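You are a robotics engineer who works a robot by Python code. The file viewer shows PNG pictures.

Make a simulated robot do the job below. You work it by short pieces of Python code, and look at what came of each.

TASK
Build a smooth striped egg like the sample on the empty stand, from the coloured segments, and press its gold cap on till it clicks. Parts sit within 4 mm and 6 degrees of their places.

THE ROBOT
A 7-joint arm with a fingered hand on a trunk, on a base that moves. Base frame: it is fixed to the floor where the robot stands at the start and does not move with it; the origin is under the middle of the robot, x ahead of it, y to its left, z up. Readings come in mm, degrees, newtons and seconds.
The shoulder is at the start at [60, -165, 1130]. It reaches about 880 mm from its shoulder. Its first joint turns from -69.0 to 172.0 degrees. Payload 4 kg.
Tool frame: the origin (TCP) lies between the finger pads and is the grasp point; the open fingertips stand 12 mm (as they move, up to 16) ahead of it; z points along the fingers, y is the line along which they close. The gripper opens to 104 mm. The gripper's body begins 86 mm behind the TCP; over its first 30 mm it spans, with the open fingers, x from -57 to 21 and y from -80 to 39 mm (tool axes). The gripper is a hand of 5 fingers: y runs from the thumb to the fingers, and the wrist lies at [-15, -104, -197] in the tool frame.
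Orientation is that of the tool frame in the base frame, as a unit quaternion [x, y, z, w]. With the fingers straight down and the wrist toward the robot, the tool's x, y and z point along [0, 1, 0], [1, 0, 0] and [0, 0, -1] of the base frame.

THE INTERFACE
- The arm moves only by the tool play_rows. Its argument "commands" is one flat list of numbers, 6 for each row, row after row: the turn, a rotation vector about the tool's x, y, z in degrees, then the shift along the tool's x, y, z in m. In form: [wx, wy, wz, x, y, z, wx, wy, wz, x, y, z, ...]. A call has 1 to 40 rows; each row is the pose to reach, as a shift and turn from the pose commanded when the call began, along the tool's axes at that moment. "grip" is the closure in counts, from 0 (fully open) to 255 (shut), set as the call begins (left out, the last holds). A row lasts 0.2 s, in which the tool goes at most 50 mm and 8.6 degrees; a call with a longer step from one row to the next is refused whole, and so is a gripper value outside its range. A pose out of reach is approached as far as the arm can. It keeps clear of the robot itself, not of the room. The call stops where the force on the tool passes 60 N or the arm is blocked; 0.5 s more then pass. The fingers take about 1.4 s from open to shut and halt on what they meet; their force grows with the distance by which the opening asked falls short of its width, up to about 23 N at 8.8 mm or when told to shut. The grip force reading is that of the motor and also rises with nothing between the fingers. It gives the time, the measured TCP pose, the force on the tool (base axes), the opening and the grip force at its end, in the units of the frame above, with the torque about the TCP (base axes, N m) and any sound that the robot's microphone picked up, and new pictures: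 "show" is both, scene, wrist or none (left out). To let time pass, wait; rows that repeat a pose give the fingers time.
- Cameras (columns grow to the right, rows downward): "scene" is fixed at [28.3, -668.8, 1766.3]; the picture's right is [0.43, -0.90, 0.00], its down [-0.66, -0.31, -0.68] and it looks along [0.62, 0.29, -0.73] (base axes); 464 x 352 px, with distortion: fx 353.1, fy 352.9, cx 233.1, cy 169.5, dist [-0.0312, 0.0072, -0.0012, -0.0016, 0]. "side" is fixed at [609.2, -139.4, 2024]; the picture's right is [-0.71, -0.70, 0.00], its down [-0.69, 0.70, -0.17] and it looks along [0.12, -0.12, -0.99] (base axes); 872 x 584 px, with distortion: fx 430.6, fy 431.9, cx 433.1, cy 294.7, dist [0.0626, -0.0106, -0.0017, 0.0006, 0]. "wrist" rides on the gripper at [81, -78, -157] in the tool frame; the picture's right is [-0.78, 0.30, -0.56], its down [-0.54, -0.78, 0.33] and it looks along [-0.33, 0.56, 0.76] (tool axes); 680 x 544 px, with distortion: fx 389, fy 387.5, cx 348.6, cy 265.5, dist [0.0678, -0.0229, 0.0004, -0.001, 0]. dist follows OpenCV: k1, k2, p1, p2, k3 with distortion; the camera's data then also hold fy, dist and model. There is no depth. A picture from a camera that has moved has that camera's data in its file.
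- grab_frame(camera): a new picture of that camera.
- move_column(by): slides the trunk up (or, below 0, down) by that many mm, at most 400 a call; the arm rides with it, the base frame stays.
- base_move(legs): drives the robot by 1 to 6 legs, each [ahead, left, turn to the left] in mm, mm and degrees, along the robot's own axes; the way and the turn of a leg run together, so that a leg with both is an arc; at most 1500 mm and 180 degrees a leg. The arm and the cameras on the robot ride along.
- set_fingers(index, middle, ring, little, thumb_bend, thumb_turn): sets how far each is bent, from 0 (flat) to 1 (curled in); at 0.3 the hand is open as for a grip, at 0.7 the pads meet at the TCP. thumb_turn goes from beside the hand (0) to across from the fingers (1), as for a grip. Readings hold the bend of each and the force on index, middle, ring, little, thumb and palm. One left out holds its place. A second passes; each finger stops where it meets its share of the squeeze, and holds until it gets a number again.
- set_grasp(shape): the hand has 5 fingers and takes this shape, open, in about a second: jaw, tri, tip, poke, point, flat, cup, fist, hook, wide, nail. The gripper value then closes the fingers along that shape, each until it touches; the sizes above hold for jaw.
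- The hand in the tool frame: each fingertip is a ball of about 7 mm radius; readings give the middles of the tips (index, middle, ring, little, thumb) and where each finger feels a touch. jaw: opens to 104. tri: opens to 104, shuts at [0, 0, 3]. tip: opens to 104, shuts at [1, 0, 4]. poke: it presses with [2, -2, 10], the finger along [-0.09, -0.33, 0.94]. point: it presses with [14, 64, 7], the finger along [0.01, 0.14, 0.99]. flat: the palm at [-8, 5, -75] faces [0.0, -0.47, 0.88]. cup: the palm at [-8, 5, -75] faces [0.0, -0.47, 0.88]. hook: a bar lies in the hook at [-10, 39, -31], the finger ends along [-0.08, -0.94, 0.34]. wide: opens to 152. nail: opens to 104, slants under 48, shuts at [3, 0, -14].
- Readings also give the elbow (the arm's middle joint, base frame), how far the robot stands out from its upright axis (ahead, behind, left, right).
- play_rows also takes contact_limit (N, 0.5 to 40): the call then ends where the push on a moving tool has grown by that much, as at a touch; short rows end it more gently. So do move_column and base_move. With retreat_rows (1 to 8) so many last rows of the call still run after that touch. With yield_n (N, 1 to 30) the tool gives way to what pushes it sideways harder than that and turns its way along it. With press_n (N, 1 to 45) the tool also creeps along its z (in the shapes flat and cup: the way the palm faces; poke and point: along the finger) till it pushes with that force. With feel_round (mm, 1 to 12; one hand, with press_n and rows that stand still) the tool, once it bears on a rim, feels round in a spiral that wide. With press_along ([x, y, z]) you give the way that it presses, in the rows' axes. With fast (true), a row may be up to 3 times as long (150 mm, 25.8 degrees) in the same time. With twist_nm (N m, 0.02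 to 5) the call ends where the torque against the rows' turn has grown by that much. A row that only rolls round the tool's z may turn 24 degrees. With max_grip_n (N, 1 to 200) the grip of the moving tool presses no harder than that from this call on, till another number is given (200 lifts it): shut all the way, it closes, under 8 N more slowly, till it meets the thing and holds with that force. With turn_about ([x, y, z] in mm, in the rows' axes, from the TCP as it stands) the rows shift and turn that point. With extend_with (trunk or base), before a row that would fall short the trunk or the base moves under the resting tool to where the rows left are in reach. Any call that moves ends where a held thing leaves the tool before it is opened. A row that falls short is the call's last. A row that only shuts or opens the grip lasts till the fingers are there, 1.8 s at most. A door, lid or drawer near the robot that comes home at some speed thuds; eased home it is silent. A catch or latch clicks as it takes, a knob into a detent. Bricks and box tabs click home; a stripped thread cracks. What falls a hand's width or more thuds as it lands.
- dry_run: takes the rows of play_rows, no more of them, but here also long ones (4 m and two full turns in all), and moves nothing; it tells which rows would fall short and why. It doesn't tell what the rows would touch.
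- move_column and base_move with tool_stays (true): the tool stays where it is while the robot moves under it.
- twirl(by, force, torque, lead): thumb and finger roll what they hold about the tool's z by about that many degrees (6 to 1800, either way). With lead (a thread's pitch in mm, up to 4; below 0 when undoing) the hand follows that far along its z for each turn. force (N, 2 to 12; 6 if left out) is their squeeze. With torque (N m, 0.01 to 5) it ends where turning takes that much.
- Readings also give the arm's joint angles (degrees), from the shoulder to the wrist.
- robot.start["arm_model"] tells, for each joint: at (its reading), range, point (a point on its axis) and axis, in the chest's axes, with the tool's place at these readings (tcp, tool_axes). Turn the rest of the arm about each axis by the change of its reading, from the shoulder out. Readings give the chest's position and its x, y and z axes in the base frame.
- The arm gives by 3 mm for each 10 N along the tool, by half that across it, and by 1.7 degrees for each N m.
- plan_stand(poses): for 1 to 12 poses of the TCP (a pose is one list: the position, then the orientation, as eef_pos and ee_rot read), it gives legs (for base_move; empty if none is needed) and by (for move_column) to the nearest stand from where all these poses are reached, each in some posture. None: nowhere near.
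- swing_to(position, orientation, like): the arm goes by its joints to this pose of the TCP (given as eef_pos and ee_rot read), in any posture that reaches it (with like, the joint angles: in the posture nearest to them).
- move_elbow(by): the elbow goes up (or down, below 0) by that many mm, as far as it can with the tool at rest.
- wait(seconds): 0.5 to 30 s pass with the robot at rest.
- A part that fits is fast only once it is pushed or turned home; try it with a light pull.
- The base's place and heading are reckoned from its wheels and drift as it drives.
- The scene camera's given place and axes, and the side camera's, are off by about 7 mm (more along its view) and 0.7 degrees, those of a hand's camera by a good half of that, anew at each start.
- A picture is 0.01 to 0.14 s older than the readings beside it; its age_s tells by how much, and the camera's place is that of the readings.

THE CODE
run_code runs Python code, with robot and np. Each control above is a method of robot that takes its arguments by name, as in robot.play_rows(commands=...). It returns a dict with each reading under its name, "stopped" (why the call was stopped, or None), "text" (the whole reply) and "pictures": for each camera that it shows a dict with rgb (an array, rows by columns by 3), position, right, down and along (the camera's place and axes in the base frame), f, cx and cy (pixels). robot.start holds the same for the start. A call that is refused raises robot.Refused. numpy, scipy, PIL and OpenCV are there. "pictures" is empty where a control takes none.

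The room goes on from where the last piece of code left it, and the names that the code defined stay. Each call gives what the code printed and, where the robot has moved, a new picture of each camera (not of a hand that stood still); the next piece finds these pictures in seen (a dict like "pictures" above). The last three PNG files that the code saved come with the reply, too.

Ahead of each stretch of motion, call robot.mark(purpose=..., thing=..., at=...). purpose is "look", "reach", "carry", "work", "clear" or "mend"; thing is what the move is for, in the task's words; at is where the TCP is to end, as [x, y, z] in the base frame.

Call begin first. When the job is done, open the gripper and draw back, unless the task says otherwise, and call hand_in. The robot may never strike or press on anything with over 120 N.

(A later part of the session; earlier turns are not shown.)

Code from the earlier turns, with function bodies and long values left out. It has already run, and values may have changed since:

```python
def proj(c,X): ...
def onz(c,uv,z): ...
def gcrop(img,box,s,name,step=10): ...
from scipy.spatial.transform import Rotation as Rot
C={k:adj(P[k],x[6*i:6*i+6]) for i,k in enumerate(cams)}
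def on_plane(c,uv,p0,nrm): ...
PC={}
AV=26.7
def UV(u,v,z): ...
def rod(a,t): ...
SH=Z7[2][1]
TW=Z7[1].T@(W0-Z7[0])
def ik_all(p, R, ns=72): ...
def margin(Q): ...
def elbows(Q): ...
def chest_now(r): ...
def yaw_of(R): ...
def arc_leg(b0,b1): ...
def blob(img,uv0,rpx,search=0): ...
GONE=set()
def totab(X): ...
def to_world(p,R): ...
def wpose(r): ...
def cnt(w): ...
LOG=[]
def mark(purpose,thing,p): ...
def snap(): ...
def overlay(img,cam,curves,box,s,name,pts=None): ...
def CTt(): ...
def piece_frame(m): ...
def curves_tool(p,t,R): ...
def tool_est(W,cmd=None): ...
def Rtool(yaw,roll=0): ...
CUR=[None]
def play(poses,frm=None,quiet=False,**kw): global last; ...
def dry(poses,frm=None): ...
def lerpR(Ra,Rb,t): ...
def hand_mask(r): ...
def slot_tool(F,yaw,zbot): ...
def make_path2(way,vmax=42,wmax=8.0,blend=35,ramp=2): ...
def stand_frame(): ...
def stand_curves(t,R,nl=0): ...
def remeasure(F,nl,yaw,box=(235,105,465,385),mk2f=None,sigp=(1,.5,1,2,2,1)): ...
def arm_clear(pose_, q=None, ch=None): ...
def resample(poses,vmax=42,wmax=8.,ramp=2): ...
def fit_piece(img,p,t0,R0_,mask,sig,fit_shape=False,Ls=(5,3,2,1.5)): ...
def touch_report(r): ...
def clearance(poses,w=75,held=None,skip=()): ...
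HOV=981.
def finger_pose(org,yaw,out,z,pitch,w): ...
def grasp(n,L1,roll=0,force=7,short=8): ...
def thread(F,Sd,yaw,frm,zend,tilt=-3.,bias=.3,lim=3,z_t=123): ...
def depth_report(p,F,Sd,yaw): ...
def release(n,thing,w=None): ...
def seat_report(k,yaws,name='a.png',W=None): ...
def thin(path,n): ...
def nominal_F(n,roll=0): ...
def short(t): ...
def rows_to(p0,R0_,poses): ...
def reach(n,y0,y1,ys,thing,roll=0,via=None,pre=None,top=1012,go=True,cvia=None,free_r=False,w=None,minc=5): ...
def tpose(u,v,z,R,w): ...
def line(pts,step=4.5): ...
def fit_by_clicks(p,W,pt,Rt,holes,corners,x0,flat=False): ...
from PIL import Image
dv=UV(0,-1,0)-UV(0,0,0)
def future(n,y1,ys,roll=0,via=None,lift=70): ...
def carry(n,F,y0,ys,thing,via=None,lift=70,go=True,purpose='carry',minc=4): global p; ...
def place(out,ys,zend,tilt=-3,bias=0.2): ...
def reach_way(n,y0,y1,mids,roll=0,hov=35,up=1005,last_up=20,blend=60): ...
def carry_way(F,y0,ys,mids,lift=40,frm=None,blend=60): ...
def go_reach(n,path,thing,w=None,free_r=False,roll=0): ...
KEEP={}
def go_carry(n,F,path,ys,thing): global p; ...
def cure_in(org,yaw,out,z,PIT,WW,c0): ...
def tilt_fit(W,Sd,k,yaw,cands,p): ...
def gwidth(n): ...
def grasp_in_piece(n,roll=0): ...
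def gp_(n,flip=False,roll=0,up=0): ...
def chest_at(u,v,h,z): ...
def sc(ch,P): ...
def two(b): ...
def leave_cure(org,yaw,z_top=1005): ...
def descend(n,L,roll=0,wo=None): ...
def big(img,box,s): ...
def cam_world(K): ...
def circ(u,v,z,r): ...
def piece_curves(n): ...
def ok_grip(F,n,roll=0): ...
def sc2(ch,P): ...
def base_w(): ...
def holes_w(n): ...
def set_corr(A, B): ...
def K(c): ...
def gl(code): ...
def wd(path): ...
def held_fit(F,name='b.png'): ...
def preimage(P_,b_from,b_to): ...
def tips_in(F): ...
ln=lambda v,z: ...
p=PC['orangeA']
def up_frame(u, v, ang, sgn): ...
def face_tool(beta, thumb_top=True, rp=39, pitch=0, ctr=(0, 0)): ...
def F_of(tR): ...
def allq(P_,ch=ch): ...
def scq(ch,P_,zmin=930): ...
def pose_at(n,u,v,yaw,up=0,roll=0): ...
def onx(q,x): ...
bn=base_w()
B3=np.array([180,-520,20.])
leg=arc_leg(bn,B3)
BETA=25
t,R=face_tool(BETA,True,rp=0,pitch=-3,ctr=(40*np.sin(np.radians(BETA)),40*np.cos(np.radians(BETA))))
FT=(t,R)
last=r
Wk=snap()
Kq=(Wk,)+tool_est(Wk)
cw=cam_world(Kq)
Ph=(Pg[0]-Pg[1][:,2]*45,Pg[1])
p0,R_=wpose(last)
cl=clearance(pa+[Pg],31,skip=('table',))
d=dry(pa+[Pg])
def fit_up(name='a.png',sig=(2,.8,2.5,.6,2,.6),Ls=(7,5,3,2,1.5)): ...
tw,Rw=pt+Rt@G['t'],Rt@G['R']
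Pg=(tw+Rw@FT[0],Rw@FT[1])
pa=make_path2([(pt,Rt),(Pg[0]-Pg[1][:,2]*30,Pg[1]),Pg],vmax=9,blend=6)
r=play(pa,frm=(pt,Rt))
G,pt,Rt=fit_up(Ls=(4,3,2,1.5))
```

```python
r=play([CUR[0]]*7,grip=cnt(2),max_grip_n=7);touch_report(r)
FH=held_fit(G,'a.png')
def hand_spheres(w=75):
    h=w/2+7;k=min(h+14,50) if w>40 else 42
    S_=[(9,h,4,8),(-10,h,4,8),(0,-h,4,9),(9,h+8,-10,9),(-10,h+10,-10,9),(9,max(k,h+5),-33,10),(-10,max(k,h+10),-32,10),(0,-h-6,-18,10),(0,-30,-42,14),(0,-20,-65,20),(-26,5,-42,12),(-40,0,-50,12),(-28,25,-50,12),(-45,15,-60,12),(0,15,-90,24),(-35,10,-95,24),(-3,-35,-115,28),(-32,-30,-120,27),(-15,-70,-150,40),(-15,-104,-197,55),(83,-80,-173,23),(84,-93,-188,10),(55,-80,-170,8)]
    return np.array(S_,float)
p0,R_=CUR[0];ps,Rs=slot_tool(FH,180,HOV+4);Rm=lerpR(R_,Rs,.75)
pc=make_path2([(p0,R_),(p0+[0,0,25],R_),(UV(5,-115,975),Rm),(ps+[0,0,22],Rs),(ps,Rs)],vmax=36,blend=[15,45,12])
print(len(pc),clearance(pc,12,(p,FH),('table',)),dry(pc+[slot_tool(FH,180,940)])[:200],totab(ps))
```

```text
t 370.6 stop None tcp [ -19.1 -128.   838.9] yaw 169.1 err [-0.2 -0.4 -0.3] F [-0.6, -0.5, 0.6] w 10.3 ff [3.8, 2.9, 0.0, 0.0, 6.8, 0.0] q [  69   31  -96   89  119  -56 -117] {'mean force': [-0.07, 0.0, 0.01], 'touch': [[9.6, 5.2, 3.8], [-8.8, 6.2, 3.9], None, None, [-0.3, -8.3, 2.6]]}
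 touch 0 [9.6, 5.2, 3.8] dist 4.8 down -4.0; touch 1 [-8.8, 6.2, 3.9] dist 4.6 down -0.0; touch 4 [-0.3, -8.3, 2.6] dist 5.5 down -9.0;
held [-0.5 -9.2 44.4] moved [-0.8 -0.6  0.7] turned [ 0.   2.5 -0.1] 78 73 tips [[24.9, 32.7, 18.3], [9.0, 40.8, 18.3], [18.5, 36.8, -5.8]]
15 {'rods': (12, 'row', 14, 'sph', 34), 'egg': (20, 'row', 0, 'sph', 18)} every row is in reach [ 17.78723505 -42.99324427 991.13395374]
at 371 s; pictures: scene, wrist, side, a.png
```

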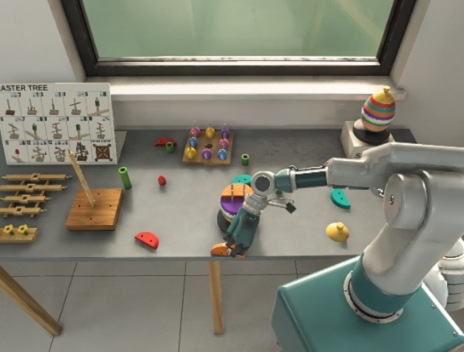

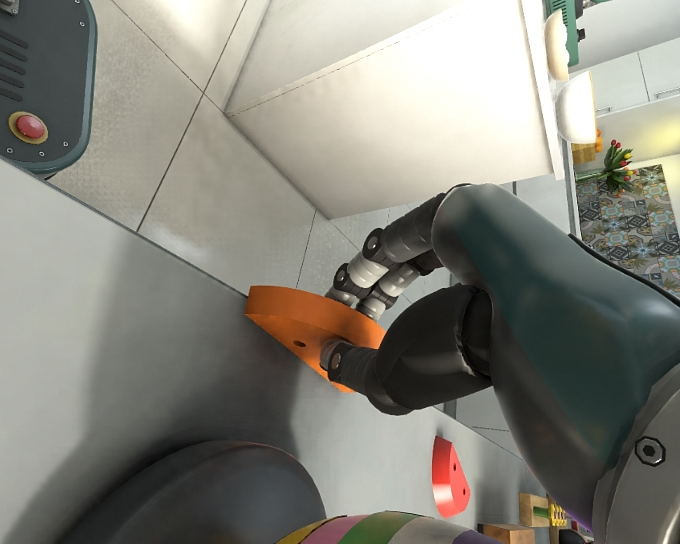

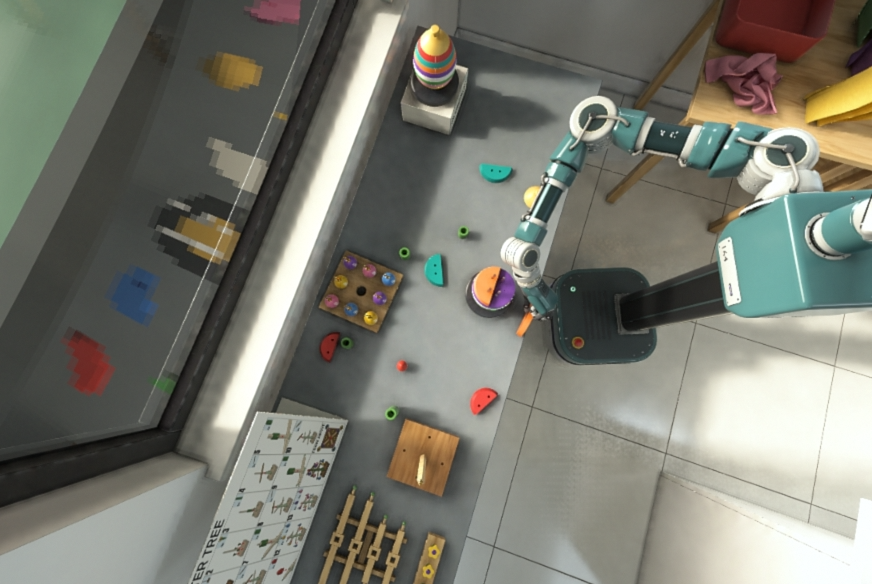

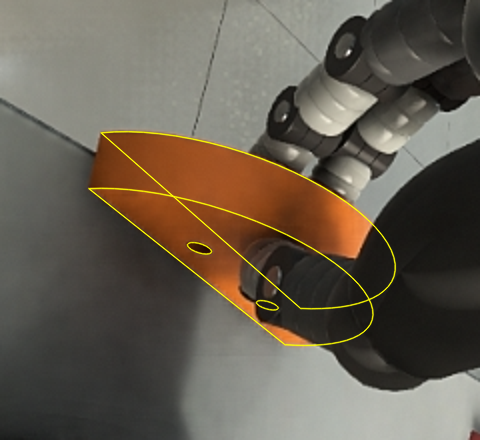

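```python
r=play(pc,grip=0,max_grip_n=13);touch_report(r);GONE.add('orangeA')
if not r['stopped']: out=remeasure(FH,6,180,box=(170,230,440,470),sigp=(1,1,1,3,3,2));print(tips_in(out[3]).round(1),out[3]['sd'][:6].round(2))
```

```text
t 374.2 stop None tcp [ 16.6 -43.3 990.4] yaw 139.8 err [-0.8  0.9 -0.7] F [1.1, 0.0, -0.4] w 95.4 ff [0.1, 0.1, 0.1, 0.1, 0.1, 0.1] q [  96   25 -124  130   21  -80  -59] {'heard': 'thud'}

held [-0.4 -9.5 46.1] [-87.4  14.3  16.9] 50 28
stand [-1.38 -0.24  0.26  0.48 -0.74 -0.63  0.06 -0.03] (47, 65) 100 [0.43 0.39 0.41 0.15 0.1  0.22]
holes from tips (along, out, down) [array([  1.84,   0.08, -14.78]), array([  1.54,  -3.49, -11.75])] tilt [-1.7 -4.8 -5.8]
[[ 24.1  39.1  66.5]
 [  9.2  45.   66.6]
 [ 14.4  41.6 -50.8]] [0.39 0.34 0.82 0.23 0.58 0.18]
at 374 s; pictures: scene, wrist, side, a.png
```

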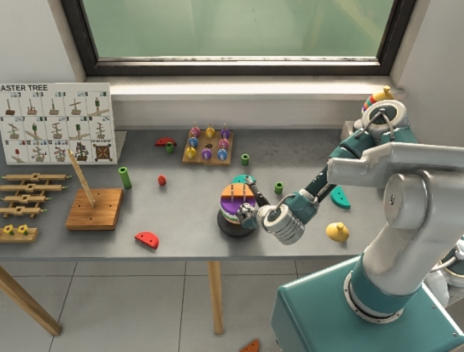

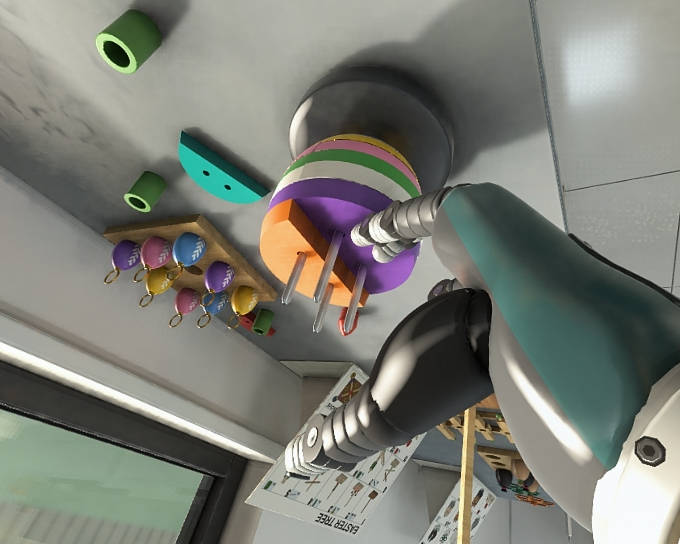

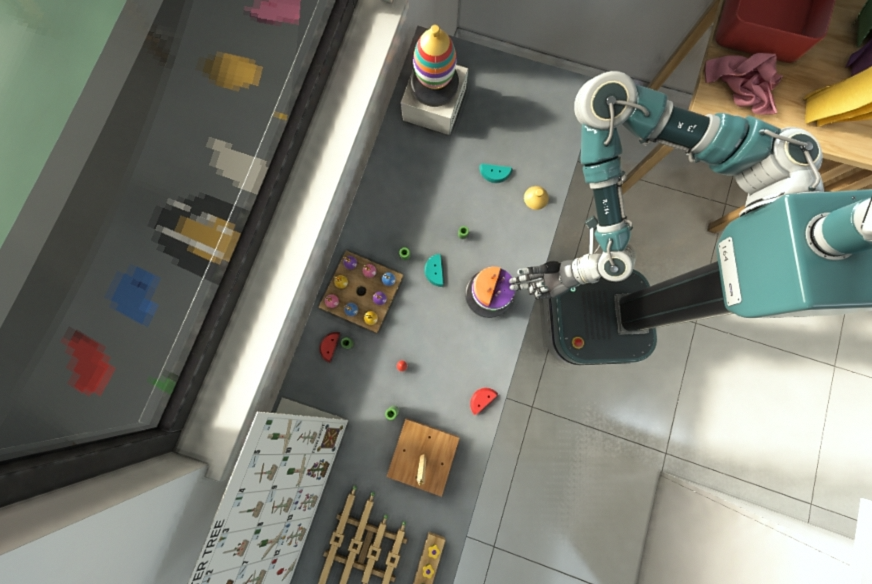

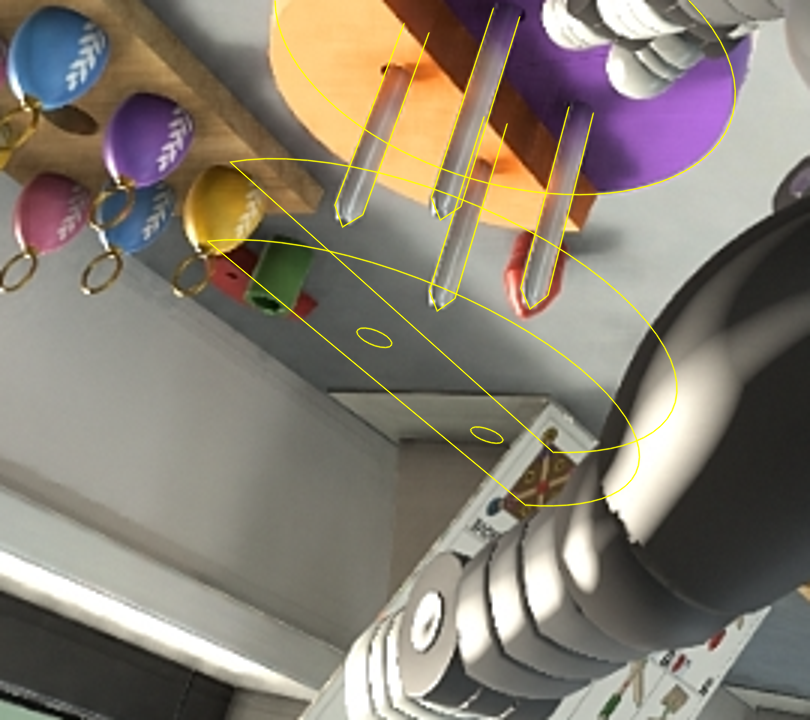

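```python
GONE.discard('orangeA')
Ss=robot.grab_frame(camera='side')['pictures']['side'];Sc=robot.grab_frame(camera='scene')['pictures']['scene'];Wk=snap();KEEP['level_view']=(Wk,)+tool_est(Wk,CUR[0])
gcrop(Sc['rgb'],(200,300,290,352),12,'a.png',10);gcrop(Ss['rgb'],(490,230,680,400),5,'b.png',20)
print(totab(onz(C['scene'],(250,346),10)[0]),totab(onz(C['scene'],(218,333),0)[0]),base_w(),last['text'])
print([totab(CUR[0][0]+CUR[0][1]@np.array(t)).round(1) for t in last['fingertips']])
```

```text
[  65.25673589 -166.68877985   10.        ] [ -84.97267187 -102.00032215    0.        ] [ 180.80838981 -522.25846555   20.12131357] time: 374.2
eef_pos: [606.4, -427.5, 990.4]
ee_rot: [0.67, -0.251, 0.212, -0.666]
force: [1.1, 0.0, -0.4]
torque: [0.01, 0.03, -0.01]
width: 95.4
finger_force: 0.0
shape: tri
bend: [0.3, 0.3, 0.95, 0.96, 0.34, 0.97]
finger forces: [0.1, 0.1, 0.1, 0.1, 0.1, 0.1]
fingertips: [[7.4, 58.6, 3.3], [-8.6, 58.4, 2.8], [-24.4, -6.5, -55.2], [-36.4, -8.9, -62.0], [0.1, -58.9, 0.5]]
joint angles: [96.1, 25.2, -124.0, 129.5, 21.4, -80.3, -59.0]
elbow: [721.6, -719.3, 1253.2]
joints allow a turn about the tool's z of: [310.0, -80.0]
trunk travel left (down, up): [-727.0, 183.0]
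robot x, y, heading: [251.1, -790.7, 47.2]
stands out: [522.0, 240.0, 240.0, 371.0]
chest position: [253.8, -790.8, 1231.7]
chest axes: [[0.6813, 0.732, -0.0024], [-0.732, 0.6813, 0.0017], [0.0029, 0.0006, 1.0]]
heard: thud
[array([ 21.2, -39.6, 932.2]), array([  7. , -46.9, 933.2]), array([  19.5, -103. , 1000.4]), array([  11.6, -114.1, 1003.6]), array([  19.5,  -39.7, 1049.9])]
at 376 s; pictures: a.png, b.png
```

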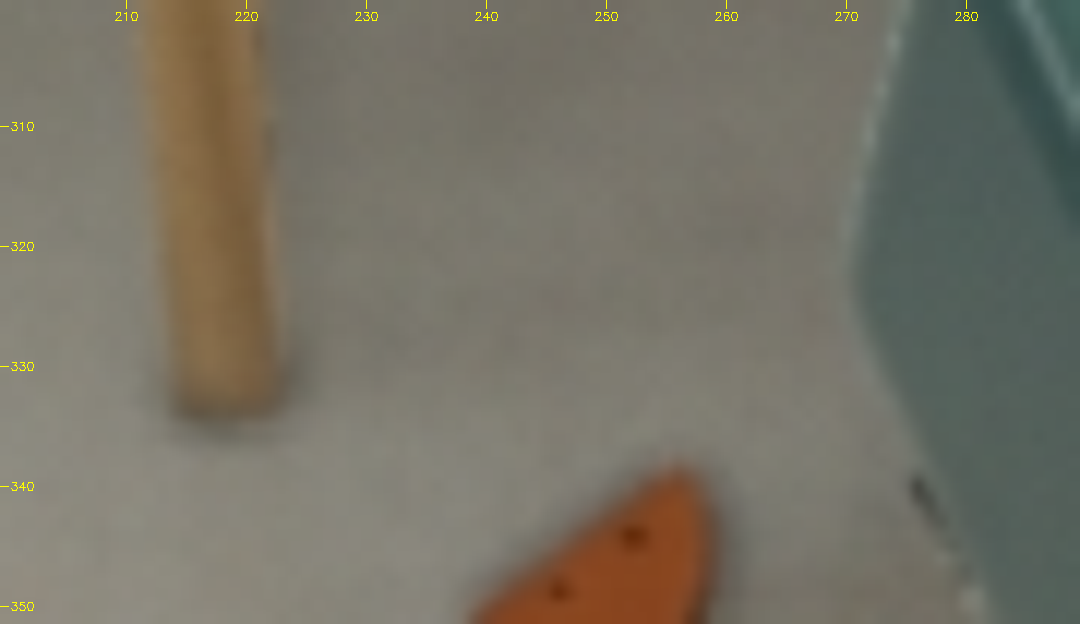

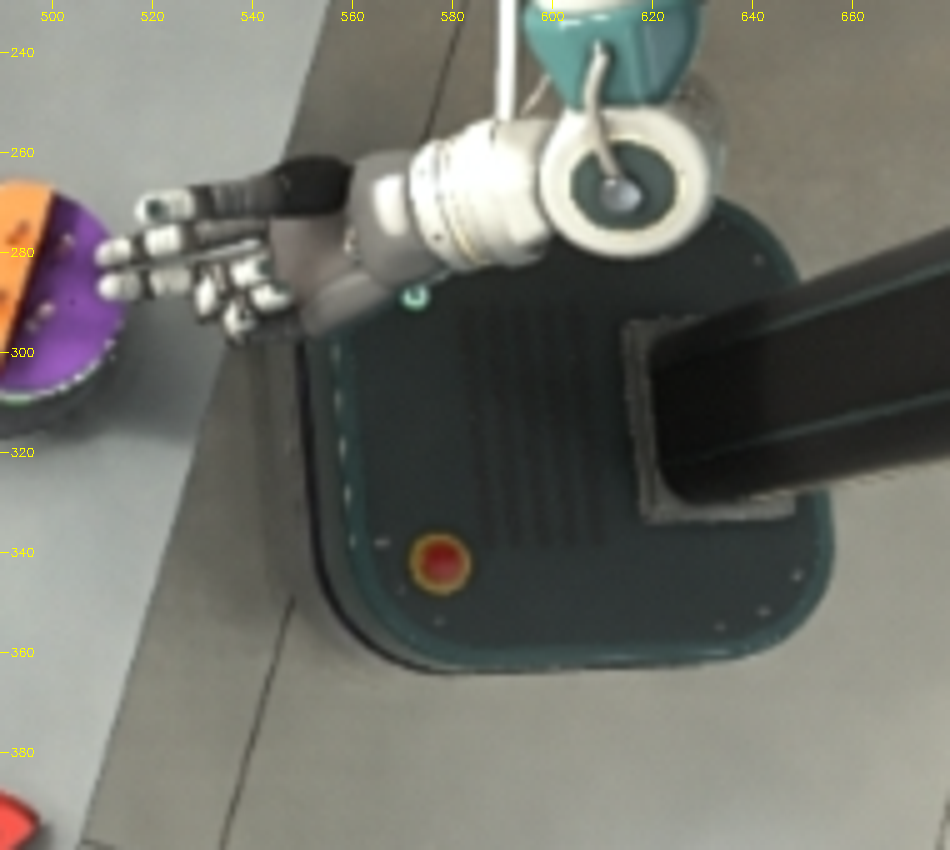

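```python
from scipy.spatial.transform import RotationSpline
from scipy.interpolate import CubicSpline,PchipInterpolator
def spline_path(way,vmax=42,wmax=8.,ramp=2):
    Pp=np.array([a for a,b in way]);Rr=Rot.from_matrix([b for a,b in way])
    d=np.maximum(np.linalg.norm(np.diff(Pp,axis=0),axis=1),np.degrees((Rr[1:]*Rr[:-1].inv()).magnitude())*vmax/wmax)+1e-3;s=np.r_[0,np.cumsum(d)]
    ss=np.linspace(0,s[-1],200);return resample(list(zip(PchipInterpolator(s,Pp)(ss),RotationSpline(s,Rr)(ss).as_matrix())),vmax,wmax,ramp)
Rx=lambda a:rod(np.array([1.,0,0]),np.radians(a));Ry_=lambda a:rod(np.array([0,1.,0]),np.radians(a))
hh=np.array([onz(C['scene'],q,14)[0] for q in[(252.2,344.2),(246,348.6),(256.5,338.5)]]);print(totab(hh).round(1))
dd=hh[0]-hh[1];dd/=np.linalg.norm(dd);m=np.cross(dd,[0,0,1.]);m*=np.sign(m@(hh[:2].mean(0)-hh[2]));cF=hh[:2].mean(0)-12*m;yF=np.degrees(np.arctan2(m[1],m[0]))-AV;print(totab(cF),yF)
n='orangeA';p=PC[n];p['flip']=True;p['gp']=(9.3,14.3)
def floor_pose(up=0):
    t,R=grasp_in_piece(n);Rp=piece_frame(m);return cF+[0,0,up]+Rp@t,Rp@R
Pg=floor_pose();print(totab(Pg[0]),yaw_of(Pg[1]),totab(Pg[0]+Pg[1]@TW))
for v in(-640,-680,-720):
  for z in(560,620,680,740):
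    c_=chest_at(180,v,20,z);print(v,z,[scq(c_,floor_pose(u_),0) for u_ in(0,50,250)],scq(c_,(UV(60,-280,z-330),Pg[1]),0),end=' | ')
  print()
p0,R_=CUR[0];yh=yaw_of(Pg[1])
way=[(p0,R_),(p0+[0,0,22]+dv*25,Rtool(200)@Rx(72)),(UV(25,-120,975),Rtool(165)@Rx(20)),(UV(35,-115,940),Rtool(100)),(UV(50,-105,900),Rtool(yh))]
pa=spline_path(way);print(len(pa),clearance(pa[1:],95),clearance(pa[1:],62),dry(pa)[:200],min(wd(pa)))
```

```text
[[  75.7 -160.1   14. ]
 [  45.9 -178.8   14. ]
 [  97.3 -135.    14. ]]
[  54.42723063 -159.3197943    14.        ] -147.80500865648176
[  67.62115539 -180.27545363   14.84427826] 32.19499134351821 [ 129.43851017 -250.22250742  218.12085341]
-640 560 [49, 41, 19] 8 | -640 620 [54, 51, 24] 8 | -640 680 [48, 53, 30] 8 | -640 740 [35, 47, 38] 8 | 
-680 560 [55, 47, 26] 14 | -680 620 [53, 57, 30] 14 | -680 680 [46, 52, 36] 14 | -680 740 [25, 44, 44] 14 | 
-720 560 [56, 54, 34] 19 | -720 620 [51, 56, 38] 19 | -720 680 [39, 50, 43] 19 | -720 740 [3, 35, 51] 19 | 
30 {'rods': (18, 'row', 28, 'sph', 6), 'egg': (-15, 'row', 27, 'sph', 4)} {'egg': (0, 'row', 27, 'sph', 6)} every row is in reach 314
at 378 s; pictures: scene, wrist, side
```

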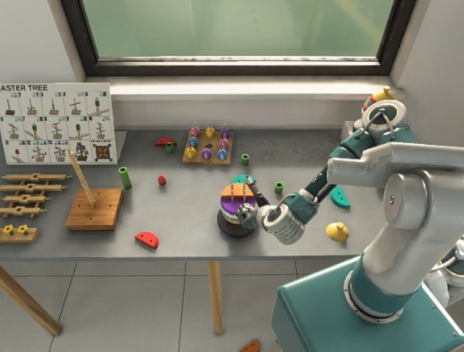

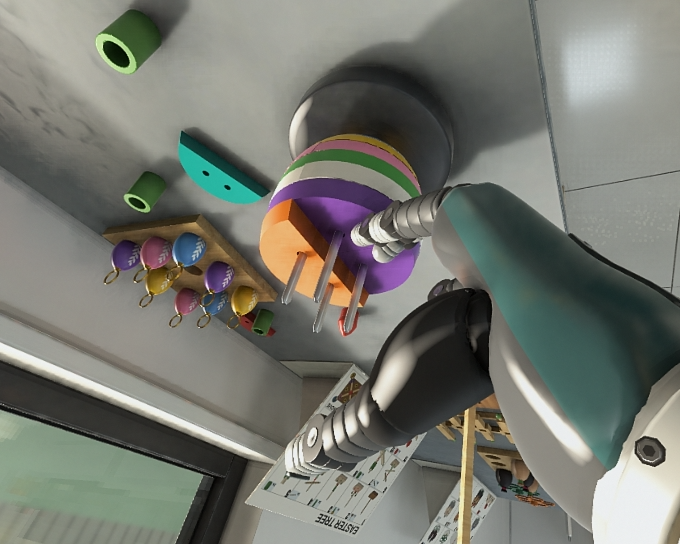

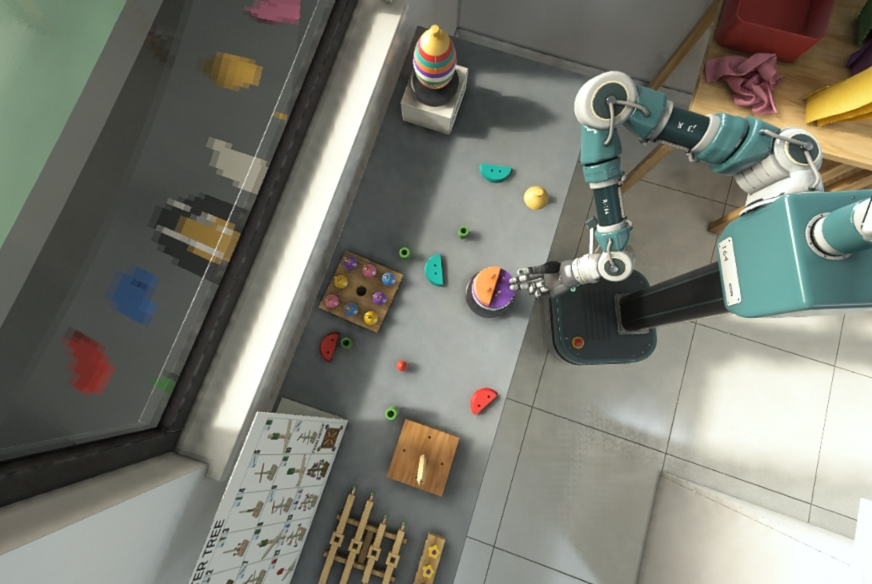

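```python
way=[(p0,R_),(p0+[0,0,22]+dv*25,Rtool(200)@Rx(72)),(UV(20,-125,975),Rtool(165)@Rx(20)),(UV(25,-140,935),Rtool(100)),(UV(35,-145,890),Rtool(yh))]
pa=spline_path(way);cl=clearance(pa[1:],64);d=dry(pa);print(len(pa),cl,clearance(pa[:5],95),d[:200],min(wd(pa)))
if 'every' in d and min([v[0] for v in cl.values()]+[99])>=8:
    mark('mend','orange segment',Pg[0])
    r=play(pa,grip=cnt(64))
    bn=base_w();B4=np.array([185,-685,20.])
    r=robot.base_move(legs=[arc_leg(bn,B4)]);last=r;LOG.append(r);CUR[0]=None;print(r['time'],r['stopped'],base_w(),totab(wpose(last)[0]),r['stands out'])
```

```text
30 {'egg': (24, 'row', 0, 'sph', 4)} {'rods': (20, 'row', 0, 'sph', 0), 'egg': (0, 'row', 0, 'sph', 0)} every row is in reach 312
t 387.3 stop None tcp [  34.2 -144.7  889.4] yaw 32.0 err [-0.1  0.8 -0.6] F [0.0, 0.1, -0.4] w 63.3 ff [0.1, 0.1, 0.0, 0.0, 0.0, 0.0] q [ 65  36 -95 130  24 -84  86] {}
389.1 None [ 185.14754865 -682.16850808   19.98755538] [  39.14052279 -304.57926247  889.6       ] [479.0, 240.0, 240.0, 417.0]
at 389 s; pictures: scene, wrist, side
```

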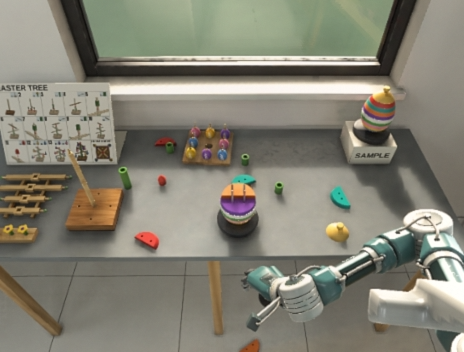

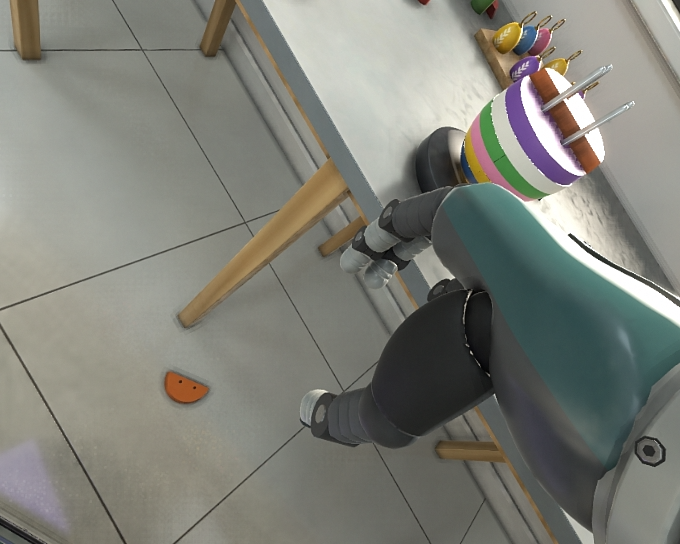

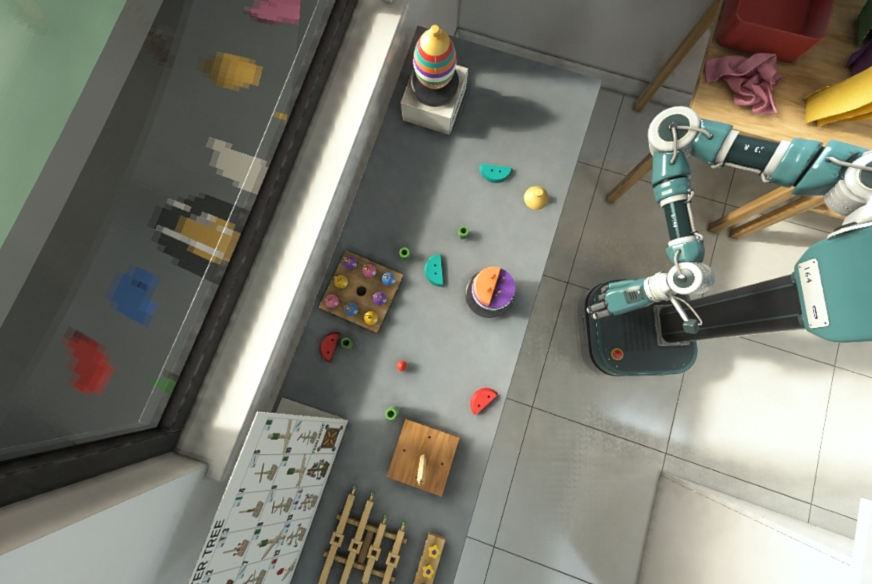

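```python
import inspect, time
W=snap();Image.fromarray(W['rgb']).save('a.png')
s1=robot.grab_frame(camera='scene')['pictures']['scene'];s2=robot.grab_frame(camera='side')['pictures']['side']
Image.fromarray(s1['rgb']).resize((928,704),Image.LANCZOS).save('b.png');Image.fromarray(s2['rgb']).save('c.png')
print(n,totab(cF),m,yaw_of(floor_pose()[1]),base_w(),PC['orangeA'])
```

```text
orangeA [  54.42723063 -159.3197943    14.        ] [-0.51660818 -0.85622193  0.        ] 32.19499134351821 [ 185.14754865 -682.16850808   19.98755538] {'c': array([1106.64086212, -516.93105175,  813.7       ]), 'm': array([ 0.51826715, -0.85521878,  0.        ]), 'off': 12, 'half': 18, 'k': 6, 'rb': 53.5, 'rt': 49.7, 'yaw': np.float64(-85.83540199417823), 'gap': 0.2, 'flip': True, 'dr': np.float64(0.032201849529091706), 'gp': (9.3, 14.3)}
at 389 s; pictures: a.png, b.png, c.png
```

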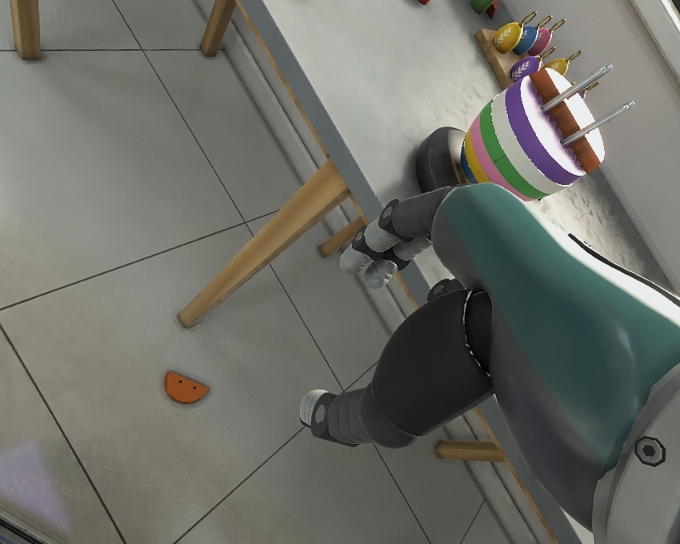

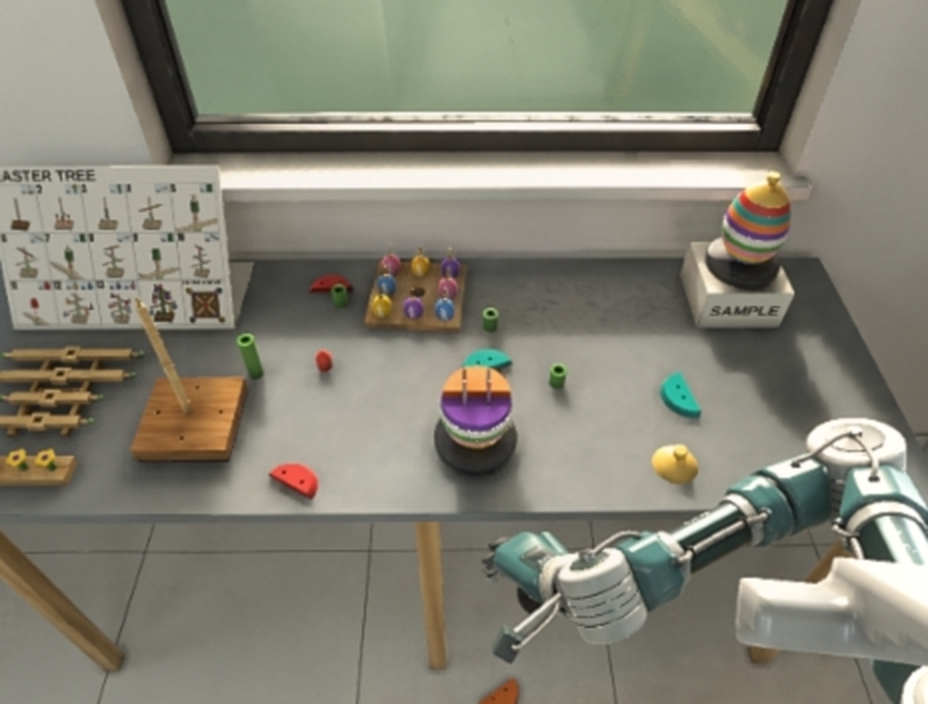

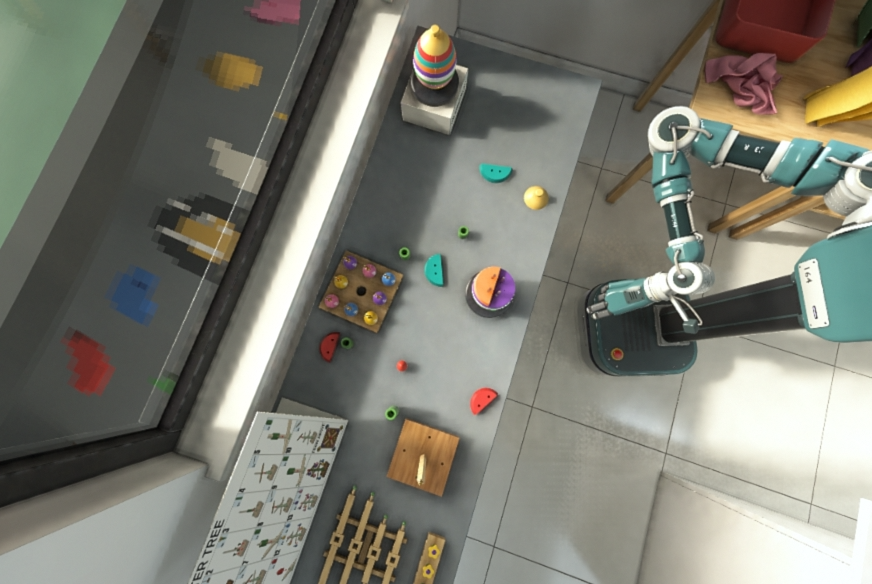

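```python
E=totab(to_world(np.array(last['elbow']),np.eye(3))[0]);print('elbow',E.round())
ch0=to_world(*chest_now(last));print('shoulder',totab(ch0[0]+ch0[1]@SH).round())
pt,Rt=wpose(last);H=hand_spheres(63);Q=totab(pt+H[:,:3]@Rt.T);print('hand v max',(Q[:,1]+H[:,3]).max().round(),'wrist',totab(pt+Rt@TW).round())
for z in (800,740,680,620):
    chz=(ch0[0]*[1,1,0]+[0,0,z],ch0[1])
    print(z,[scq(chz,floor_pose(u),0) for u in (0,35,100,200,300)])
chz=(ch0[0]*[1,1,0]+[0,0,680],ch0[1])
for u in (0,35,150,300):
    P_=floor_pose(u);Q=ik_all(chz[1].T@(P_[0]-chz[0]),chz[1].T@P_[1],36);Q=Q[(Q[:,5]<0)&(Q[:,2]<0)&(margin(Q)>10)]
    Ew=totab(elbows(Q)@chz[1].T+chz[0]);print(u,'wrist',totab(P_[0]+P_[1]@TW).round());print(np.c_[Ew,Q,margin(Q)].round().astype(int)[::2])
print(W['rgb'].shape);gcrop(W['rgb'],(150,355,230,420),10,'a.png')
```

```text
elbow [ 405. -269. 1106.]
shoulder [ 316. -571. 1232.]
hand v max -247.0 wrist [ 108. -386. 1086.]
800 [-99, -99, 41, 54, 46]
740 [23, 39, 50, 53, 38]
680 [45, 49, 56, 43, 32]
620 [52, 55, 49, 36, 28]
0 wrist [ 129. -250.  218.]
[[ 257 -513  350    9   -6   -3   60    1  -36  -11   17]
 [ 316 -300  474   53   19 -121   60   10  -28  101   26]
 [ 344 -329  443   43   22 -100   60   11  -30   80   45]
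 [ 357 -367  411   33   22  -79   60   11  -32   61   45]
 [ 354 -409  383   23   19  -58   60    9  -33   42   42]
 [ 334 -451  362   16   12  -38   60    7  -35   24   35]
 [ 300 -487  351   11    4  -20   60    4  -36    6   27]]
35 wrist [ 129. -250.  253.]
[[ 262 -527  347    7   -6   -3   69    0  -43  -10   17]
 [ 332 -283  500   58   22 -122   69   12  -32  100   25]
 [ 364 -315  461   47   26 -101   69   13  -35   79   46]
 [ 379 -358  423   34   26  -78   69   13  -37   60   49]
 [ 375 -406  389   23   22  -57   69   11  -40   42   45]
 [ 352 -454  363   15   15  -38   69    8  -42   24   38]
 [ 312 -496  348    9    5  -20   69    4  -43    7   28]]
150 wrist [ 129. -250.  368.]
[[ 266 -540  345    5   -6   -5   93   -1  -65   -8   17]
 [ 368 -249  583   73   31 -125   93   22  -42   96   22]
 [ 407 -283  524   58   36 -102   93   22  -48   76   45]
 [ 424 -331  465   41   36  -77   93   20  -53   59   51]
 [ 416 -387  412   25   30  -55   93   17  -58   41   51]
 [ 384 -445  371   14   20  -35   93   11  -62   25   43]
 [ 332 -498  348    8    8  -20   93    6  -64    8   31]]
300 wrist [ 129. -250.  518.]
[[ 247 -500  354   12   -6   -7  111   -1  -91   -6   17]
 [ 398 -241  693   95   37 -127  111   40  -49   89   20]
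 [ 436 -260  613   76   43 -102  111   39  -60   73   33]
 [ 447 -295  530   54   43  -75  111   34  -70   58   33]
 [ 430 -343  455   36   36  -51  111   28  -79   43   33]
 [ 387 -397  396   23   24  -33  111   19  -86   27   29]
 [ 323 -452  361   16    9  -19  111    9  -90   11   25]]
(544, 680, 3)
at 389 s; pictures: a.png
```

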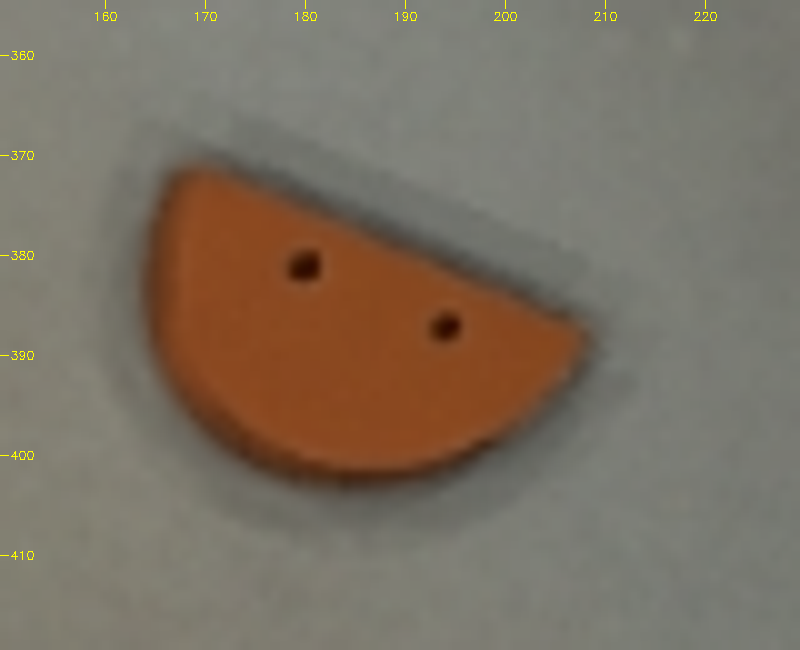

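```python
mark('mend','orange segment',floor_pose(0)[0])
for by in (-400,-150):
    r=robot.move_column(by=by);last=r;LOG.append(r);CUR[0]=None
    print(r['stopped'],r['time'],totab(wpose(r)[0]).round(1),r['force'],r['chest position'])
    if r['stopped']: break
W=snap();Image.fromarray(W['rgb']).save('a.png')
```

```text
None 394.5 [  40.1 -305.2  490.5] [0.3, -0.4, -0.4] [110.8, -867.0, 834.7]
None 396.9 [  39.2 -306.4  340.4] [-0.4, -0.2, 0.0] [110.7, -867.6, 682.9]
at 397 s; pictures: scene, wrist, side, a.png
```

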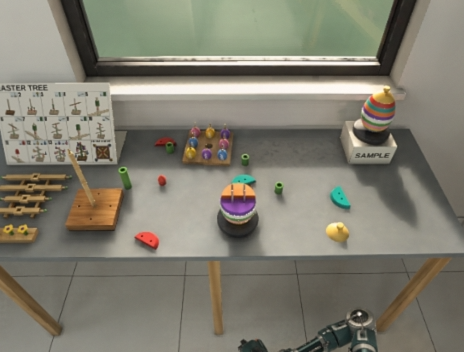

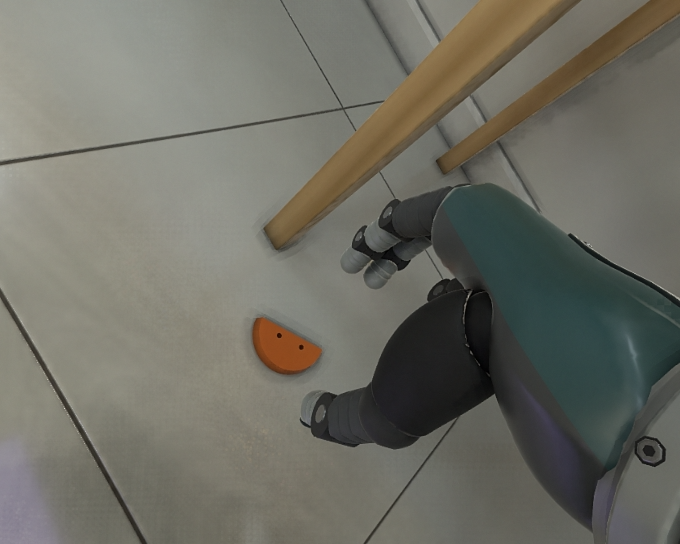

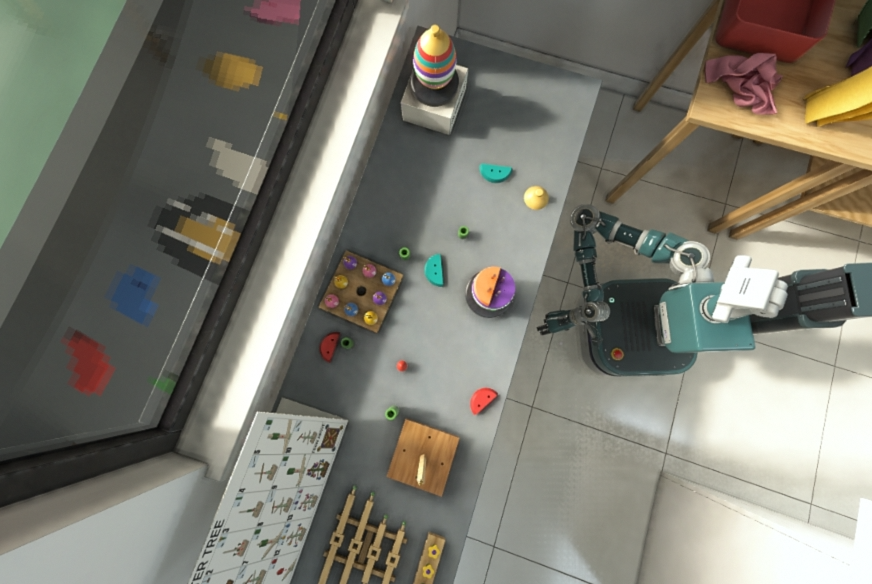

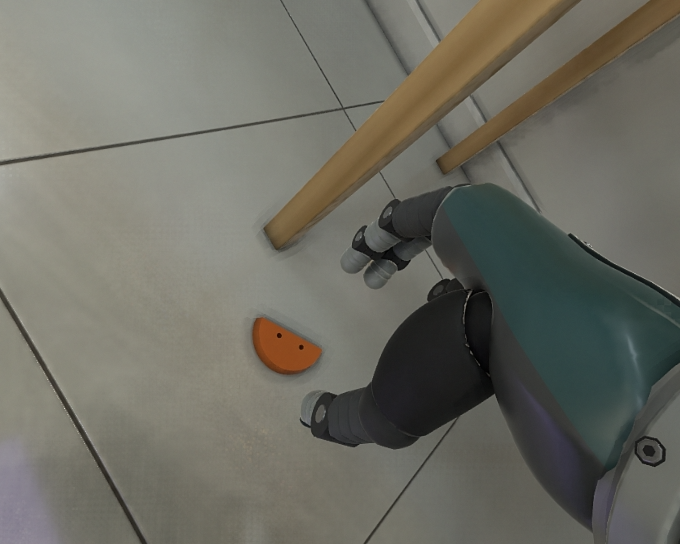

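```python
n='orangeA';p=PC[n]
def look_floor(W,cmd,box_r=60,s=6,name='a.png',sig=(3,3,2,.25,.25,2),Ls=(5,3,2,1.5),pp=None,store=True):
    global cF,m
    pp=pp or p
    pt,Rt=tool_est(W,cmd);t0=Rt.T@(cF-pt);R0_=Rt.T@piece_frame(m);c=CTt();mask=hand_mask(last);sh=[]
    for s_ in(-1,1):
        X=t0+R0_@[s_*pp['half'],pp['off'],0];q=proj(c,X)[0]
        if mask[int(q[1]),int(q[0])]: continue
        b=blob(W['rgb'],q,3.4*389/((X-c['position'])@c['along']),10)
        if b and b[2]>.25: sh.append(on_plane(c,b[0],X,R0_[:,2])[0]-X)
    if sh: t0=t0+(np.mean(sh,0) if np.linalg.norm(sh[0]-sh[-1])<3 else sh[-1])
    F=fit_piece(W['rgb'],pp,t0,R0_,mask,sig,False,Ls=Ls)
    cw_=pt+Rt@F['t'];m_=Rt@F['R'][:,1];m_[2]=0;m_/=np.linalg.norm(m_)
    print('holes',len(sh),'shift',(cw_-cF).round(1),'dyaw',np.degrees(np.cross(m,m_)[2]).round(2),'shape',F['x'][6:].round(2),'n',F['n'],F['nin'],'med',round(F['med'],2),'sd',F['sd'][:3].round(2))
    if name:
        q=proj(c,F['t']+F['R'][:,1]*20)[0].astype(int);box=(max(q[0]-box_r,0),max(q[1]-box_r,0),min(q[0]+box_r,680),min(q[1]+box_r,544))
        overlay(W['rgb'],c,curves_tool(pp,F['t'],F['R']),box,s,name);big(W['rgb'],box,s).save('raw_'+name)
    if store: cF=np.r_[cw_[:2],14];m=m_
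    return dict(F,c=cw_,m=m_,pt=pt,Rt=Rt)
pinv=dict(p,rt=p['rb'],rb=p['rt'])
L=look_floor(W,None,pp=pinv,store=False,name=None)
L=look_floor(W,None);print(totab(cF))
```

```text
holes 2 shift [-5.3  1.8  0.9] dyaw 5.85 shape [ 0.07 -0.04 -0.06] n 109 74 med 0.35 sd [0.65 0.5  1.51]
holes 2 shift [ 1.2  2.6 -0.6] dyaw 0.77 shape [-0.   -0.   -0.05] n 142 140 med 0.09 sd [0.42 0.45 1.15]
[  52.63755717 -157.07899857   14.        ]
at 397 s; pictures: a.png, raw_a.png
```

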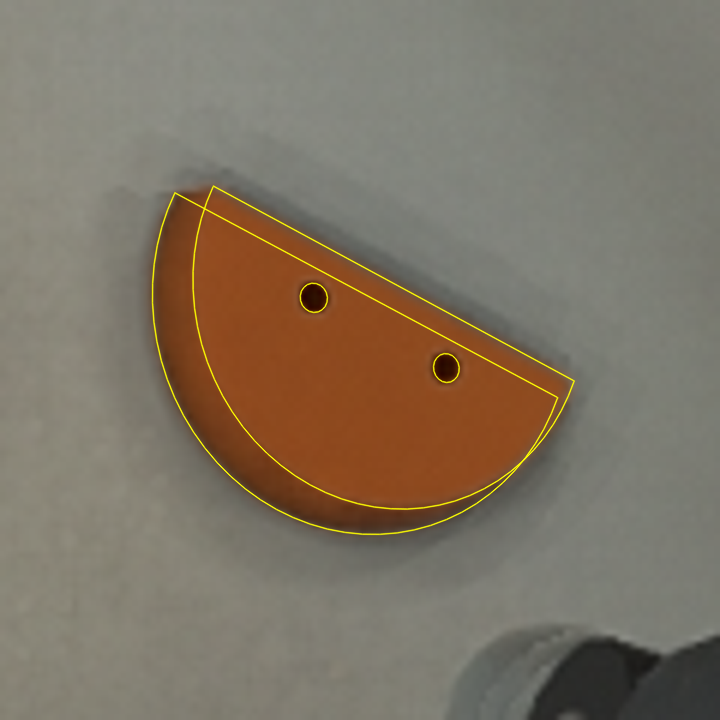

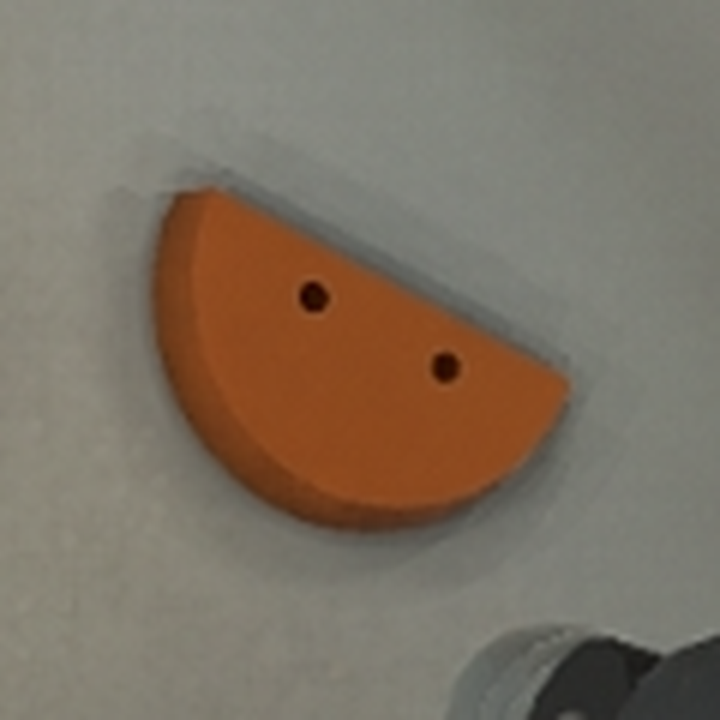

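```python
ch0=to_world(*chest_now(last))
def edge_pose(u,up=0,vc=-106): return pose_at('orangeA',u,vc,180,up)
print(totab(edge_pose(170)[0]),yaw_of(edge_pose(170)[1]))
for z in (683,760,850,950,1083):
    chz=(ch0[0]*[1,1,0]+[0,0,z],ch0[1])
    print(z,[[scq(chz,edge_pose(u,up),0) for up in (0,30)] for u in (120,170,220)])
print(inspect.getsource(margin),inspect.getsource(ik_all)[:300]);print(robot.start['arm_model'])
```

```text
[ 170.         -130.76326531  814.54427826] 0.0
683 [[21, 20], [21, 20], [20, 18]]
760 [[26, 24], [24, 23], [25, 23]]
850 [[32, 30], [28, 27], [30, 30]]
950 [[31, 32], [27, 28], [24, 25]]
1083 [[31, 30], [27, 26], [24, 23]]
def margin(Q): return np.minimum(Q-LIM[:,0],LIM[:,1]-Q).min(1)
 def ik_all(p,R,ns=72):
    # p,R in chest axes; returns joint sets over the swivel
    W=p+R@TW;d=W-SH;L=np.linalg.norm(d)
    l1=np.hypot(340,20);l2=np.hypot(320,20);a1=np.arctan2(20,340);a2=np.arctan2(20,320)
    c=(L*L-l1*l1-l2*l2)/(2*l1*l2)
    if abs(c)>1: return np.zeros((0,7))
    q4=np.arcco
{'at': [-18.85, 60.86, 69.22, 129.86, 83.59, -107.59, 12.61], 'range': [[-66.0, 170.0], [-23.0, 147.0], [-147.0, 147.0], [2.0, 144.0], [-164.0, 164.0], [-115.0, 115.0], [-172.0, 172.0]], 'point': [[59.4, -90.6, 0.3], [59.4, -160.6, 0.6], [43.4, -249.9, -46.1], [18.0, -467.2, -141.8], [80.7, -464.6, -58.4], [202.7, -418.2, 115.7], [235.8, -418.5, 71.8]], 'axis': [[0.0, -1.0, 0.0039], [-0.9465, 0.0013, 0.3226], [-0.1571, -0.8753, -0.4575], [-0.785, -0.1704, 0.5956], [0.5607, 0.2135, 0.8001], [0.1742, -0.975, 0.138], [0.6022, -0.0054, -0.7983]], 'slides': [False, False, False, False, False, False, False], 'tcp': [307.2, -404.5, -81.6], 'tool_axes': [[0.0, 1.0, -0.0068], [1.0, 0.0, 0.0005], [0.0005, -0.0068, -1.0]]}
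at 397 s; pictures: none, as the robot has not moved
```

```python
p0,R0w=wpose(last);pg,Rg=floor_pose(32)
path=make_path2([(p0,R0w),(pg+[0,0,50],Rg),(pg,Rg)],blend=45)
d=dry(path);print(len(path),d[:200])
if 'every row' in d:
    mark('mend','orange segment',floor_pose(0)[0]);r=play(path)
    print('elbow',totab(to_world(np.array(r['elbow']),np.eye(3))[0]).round())
    L1=look_floor(snap(),CUR[0],box_r=120,s=3);print(totab(cF),totab(L1['c']))
```

```text
10 every row is in reach
t 399.3 stop None tcp [  66.1 -177.1   47.2] yaw 33.3 err [0.7 0.3 0.4] F [-0.7, 0.4, -0.2] w 63.3 ff [0.1, 0.0, 0.0, 0.0, 0.0, 0.1] q [  47   25 -101   67   14  -33   78] {}
elbow [ 359. -318.  463.]
holes 2 shift [ 2.  -0.1 -0.2] dyaw -0.12 shape [-0.    0.02 -0.  ] n 103 98 med 0.08 sd [0.19 0.23 0.45]
[  53.62972416 -155.33843045   14.        ] [  53.62972416 -155.33843045   13.75527933]
at 399 s; pictures: scene, wrist, side, a.png, raw_a.png
```

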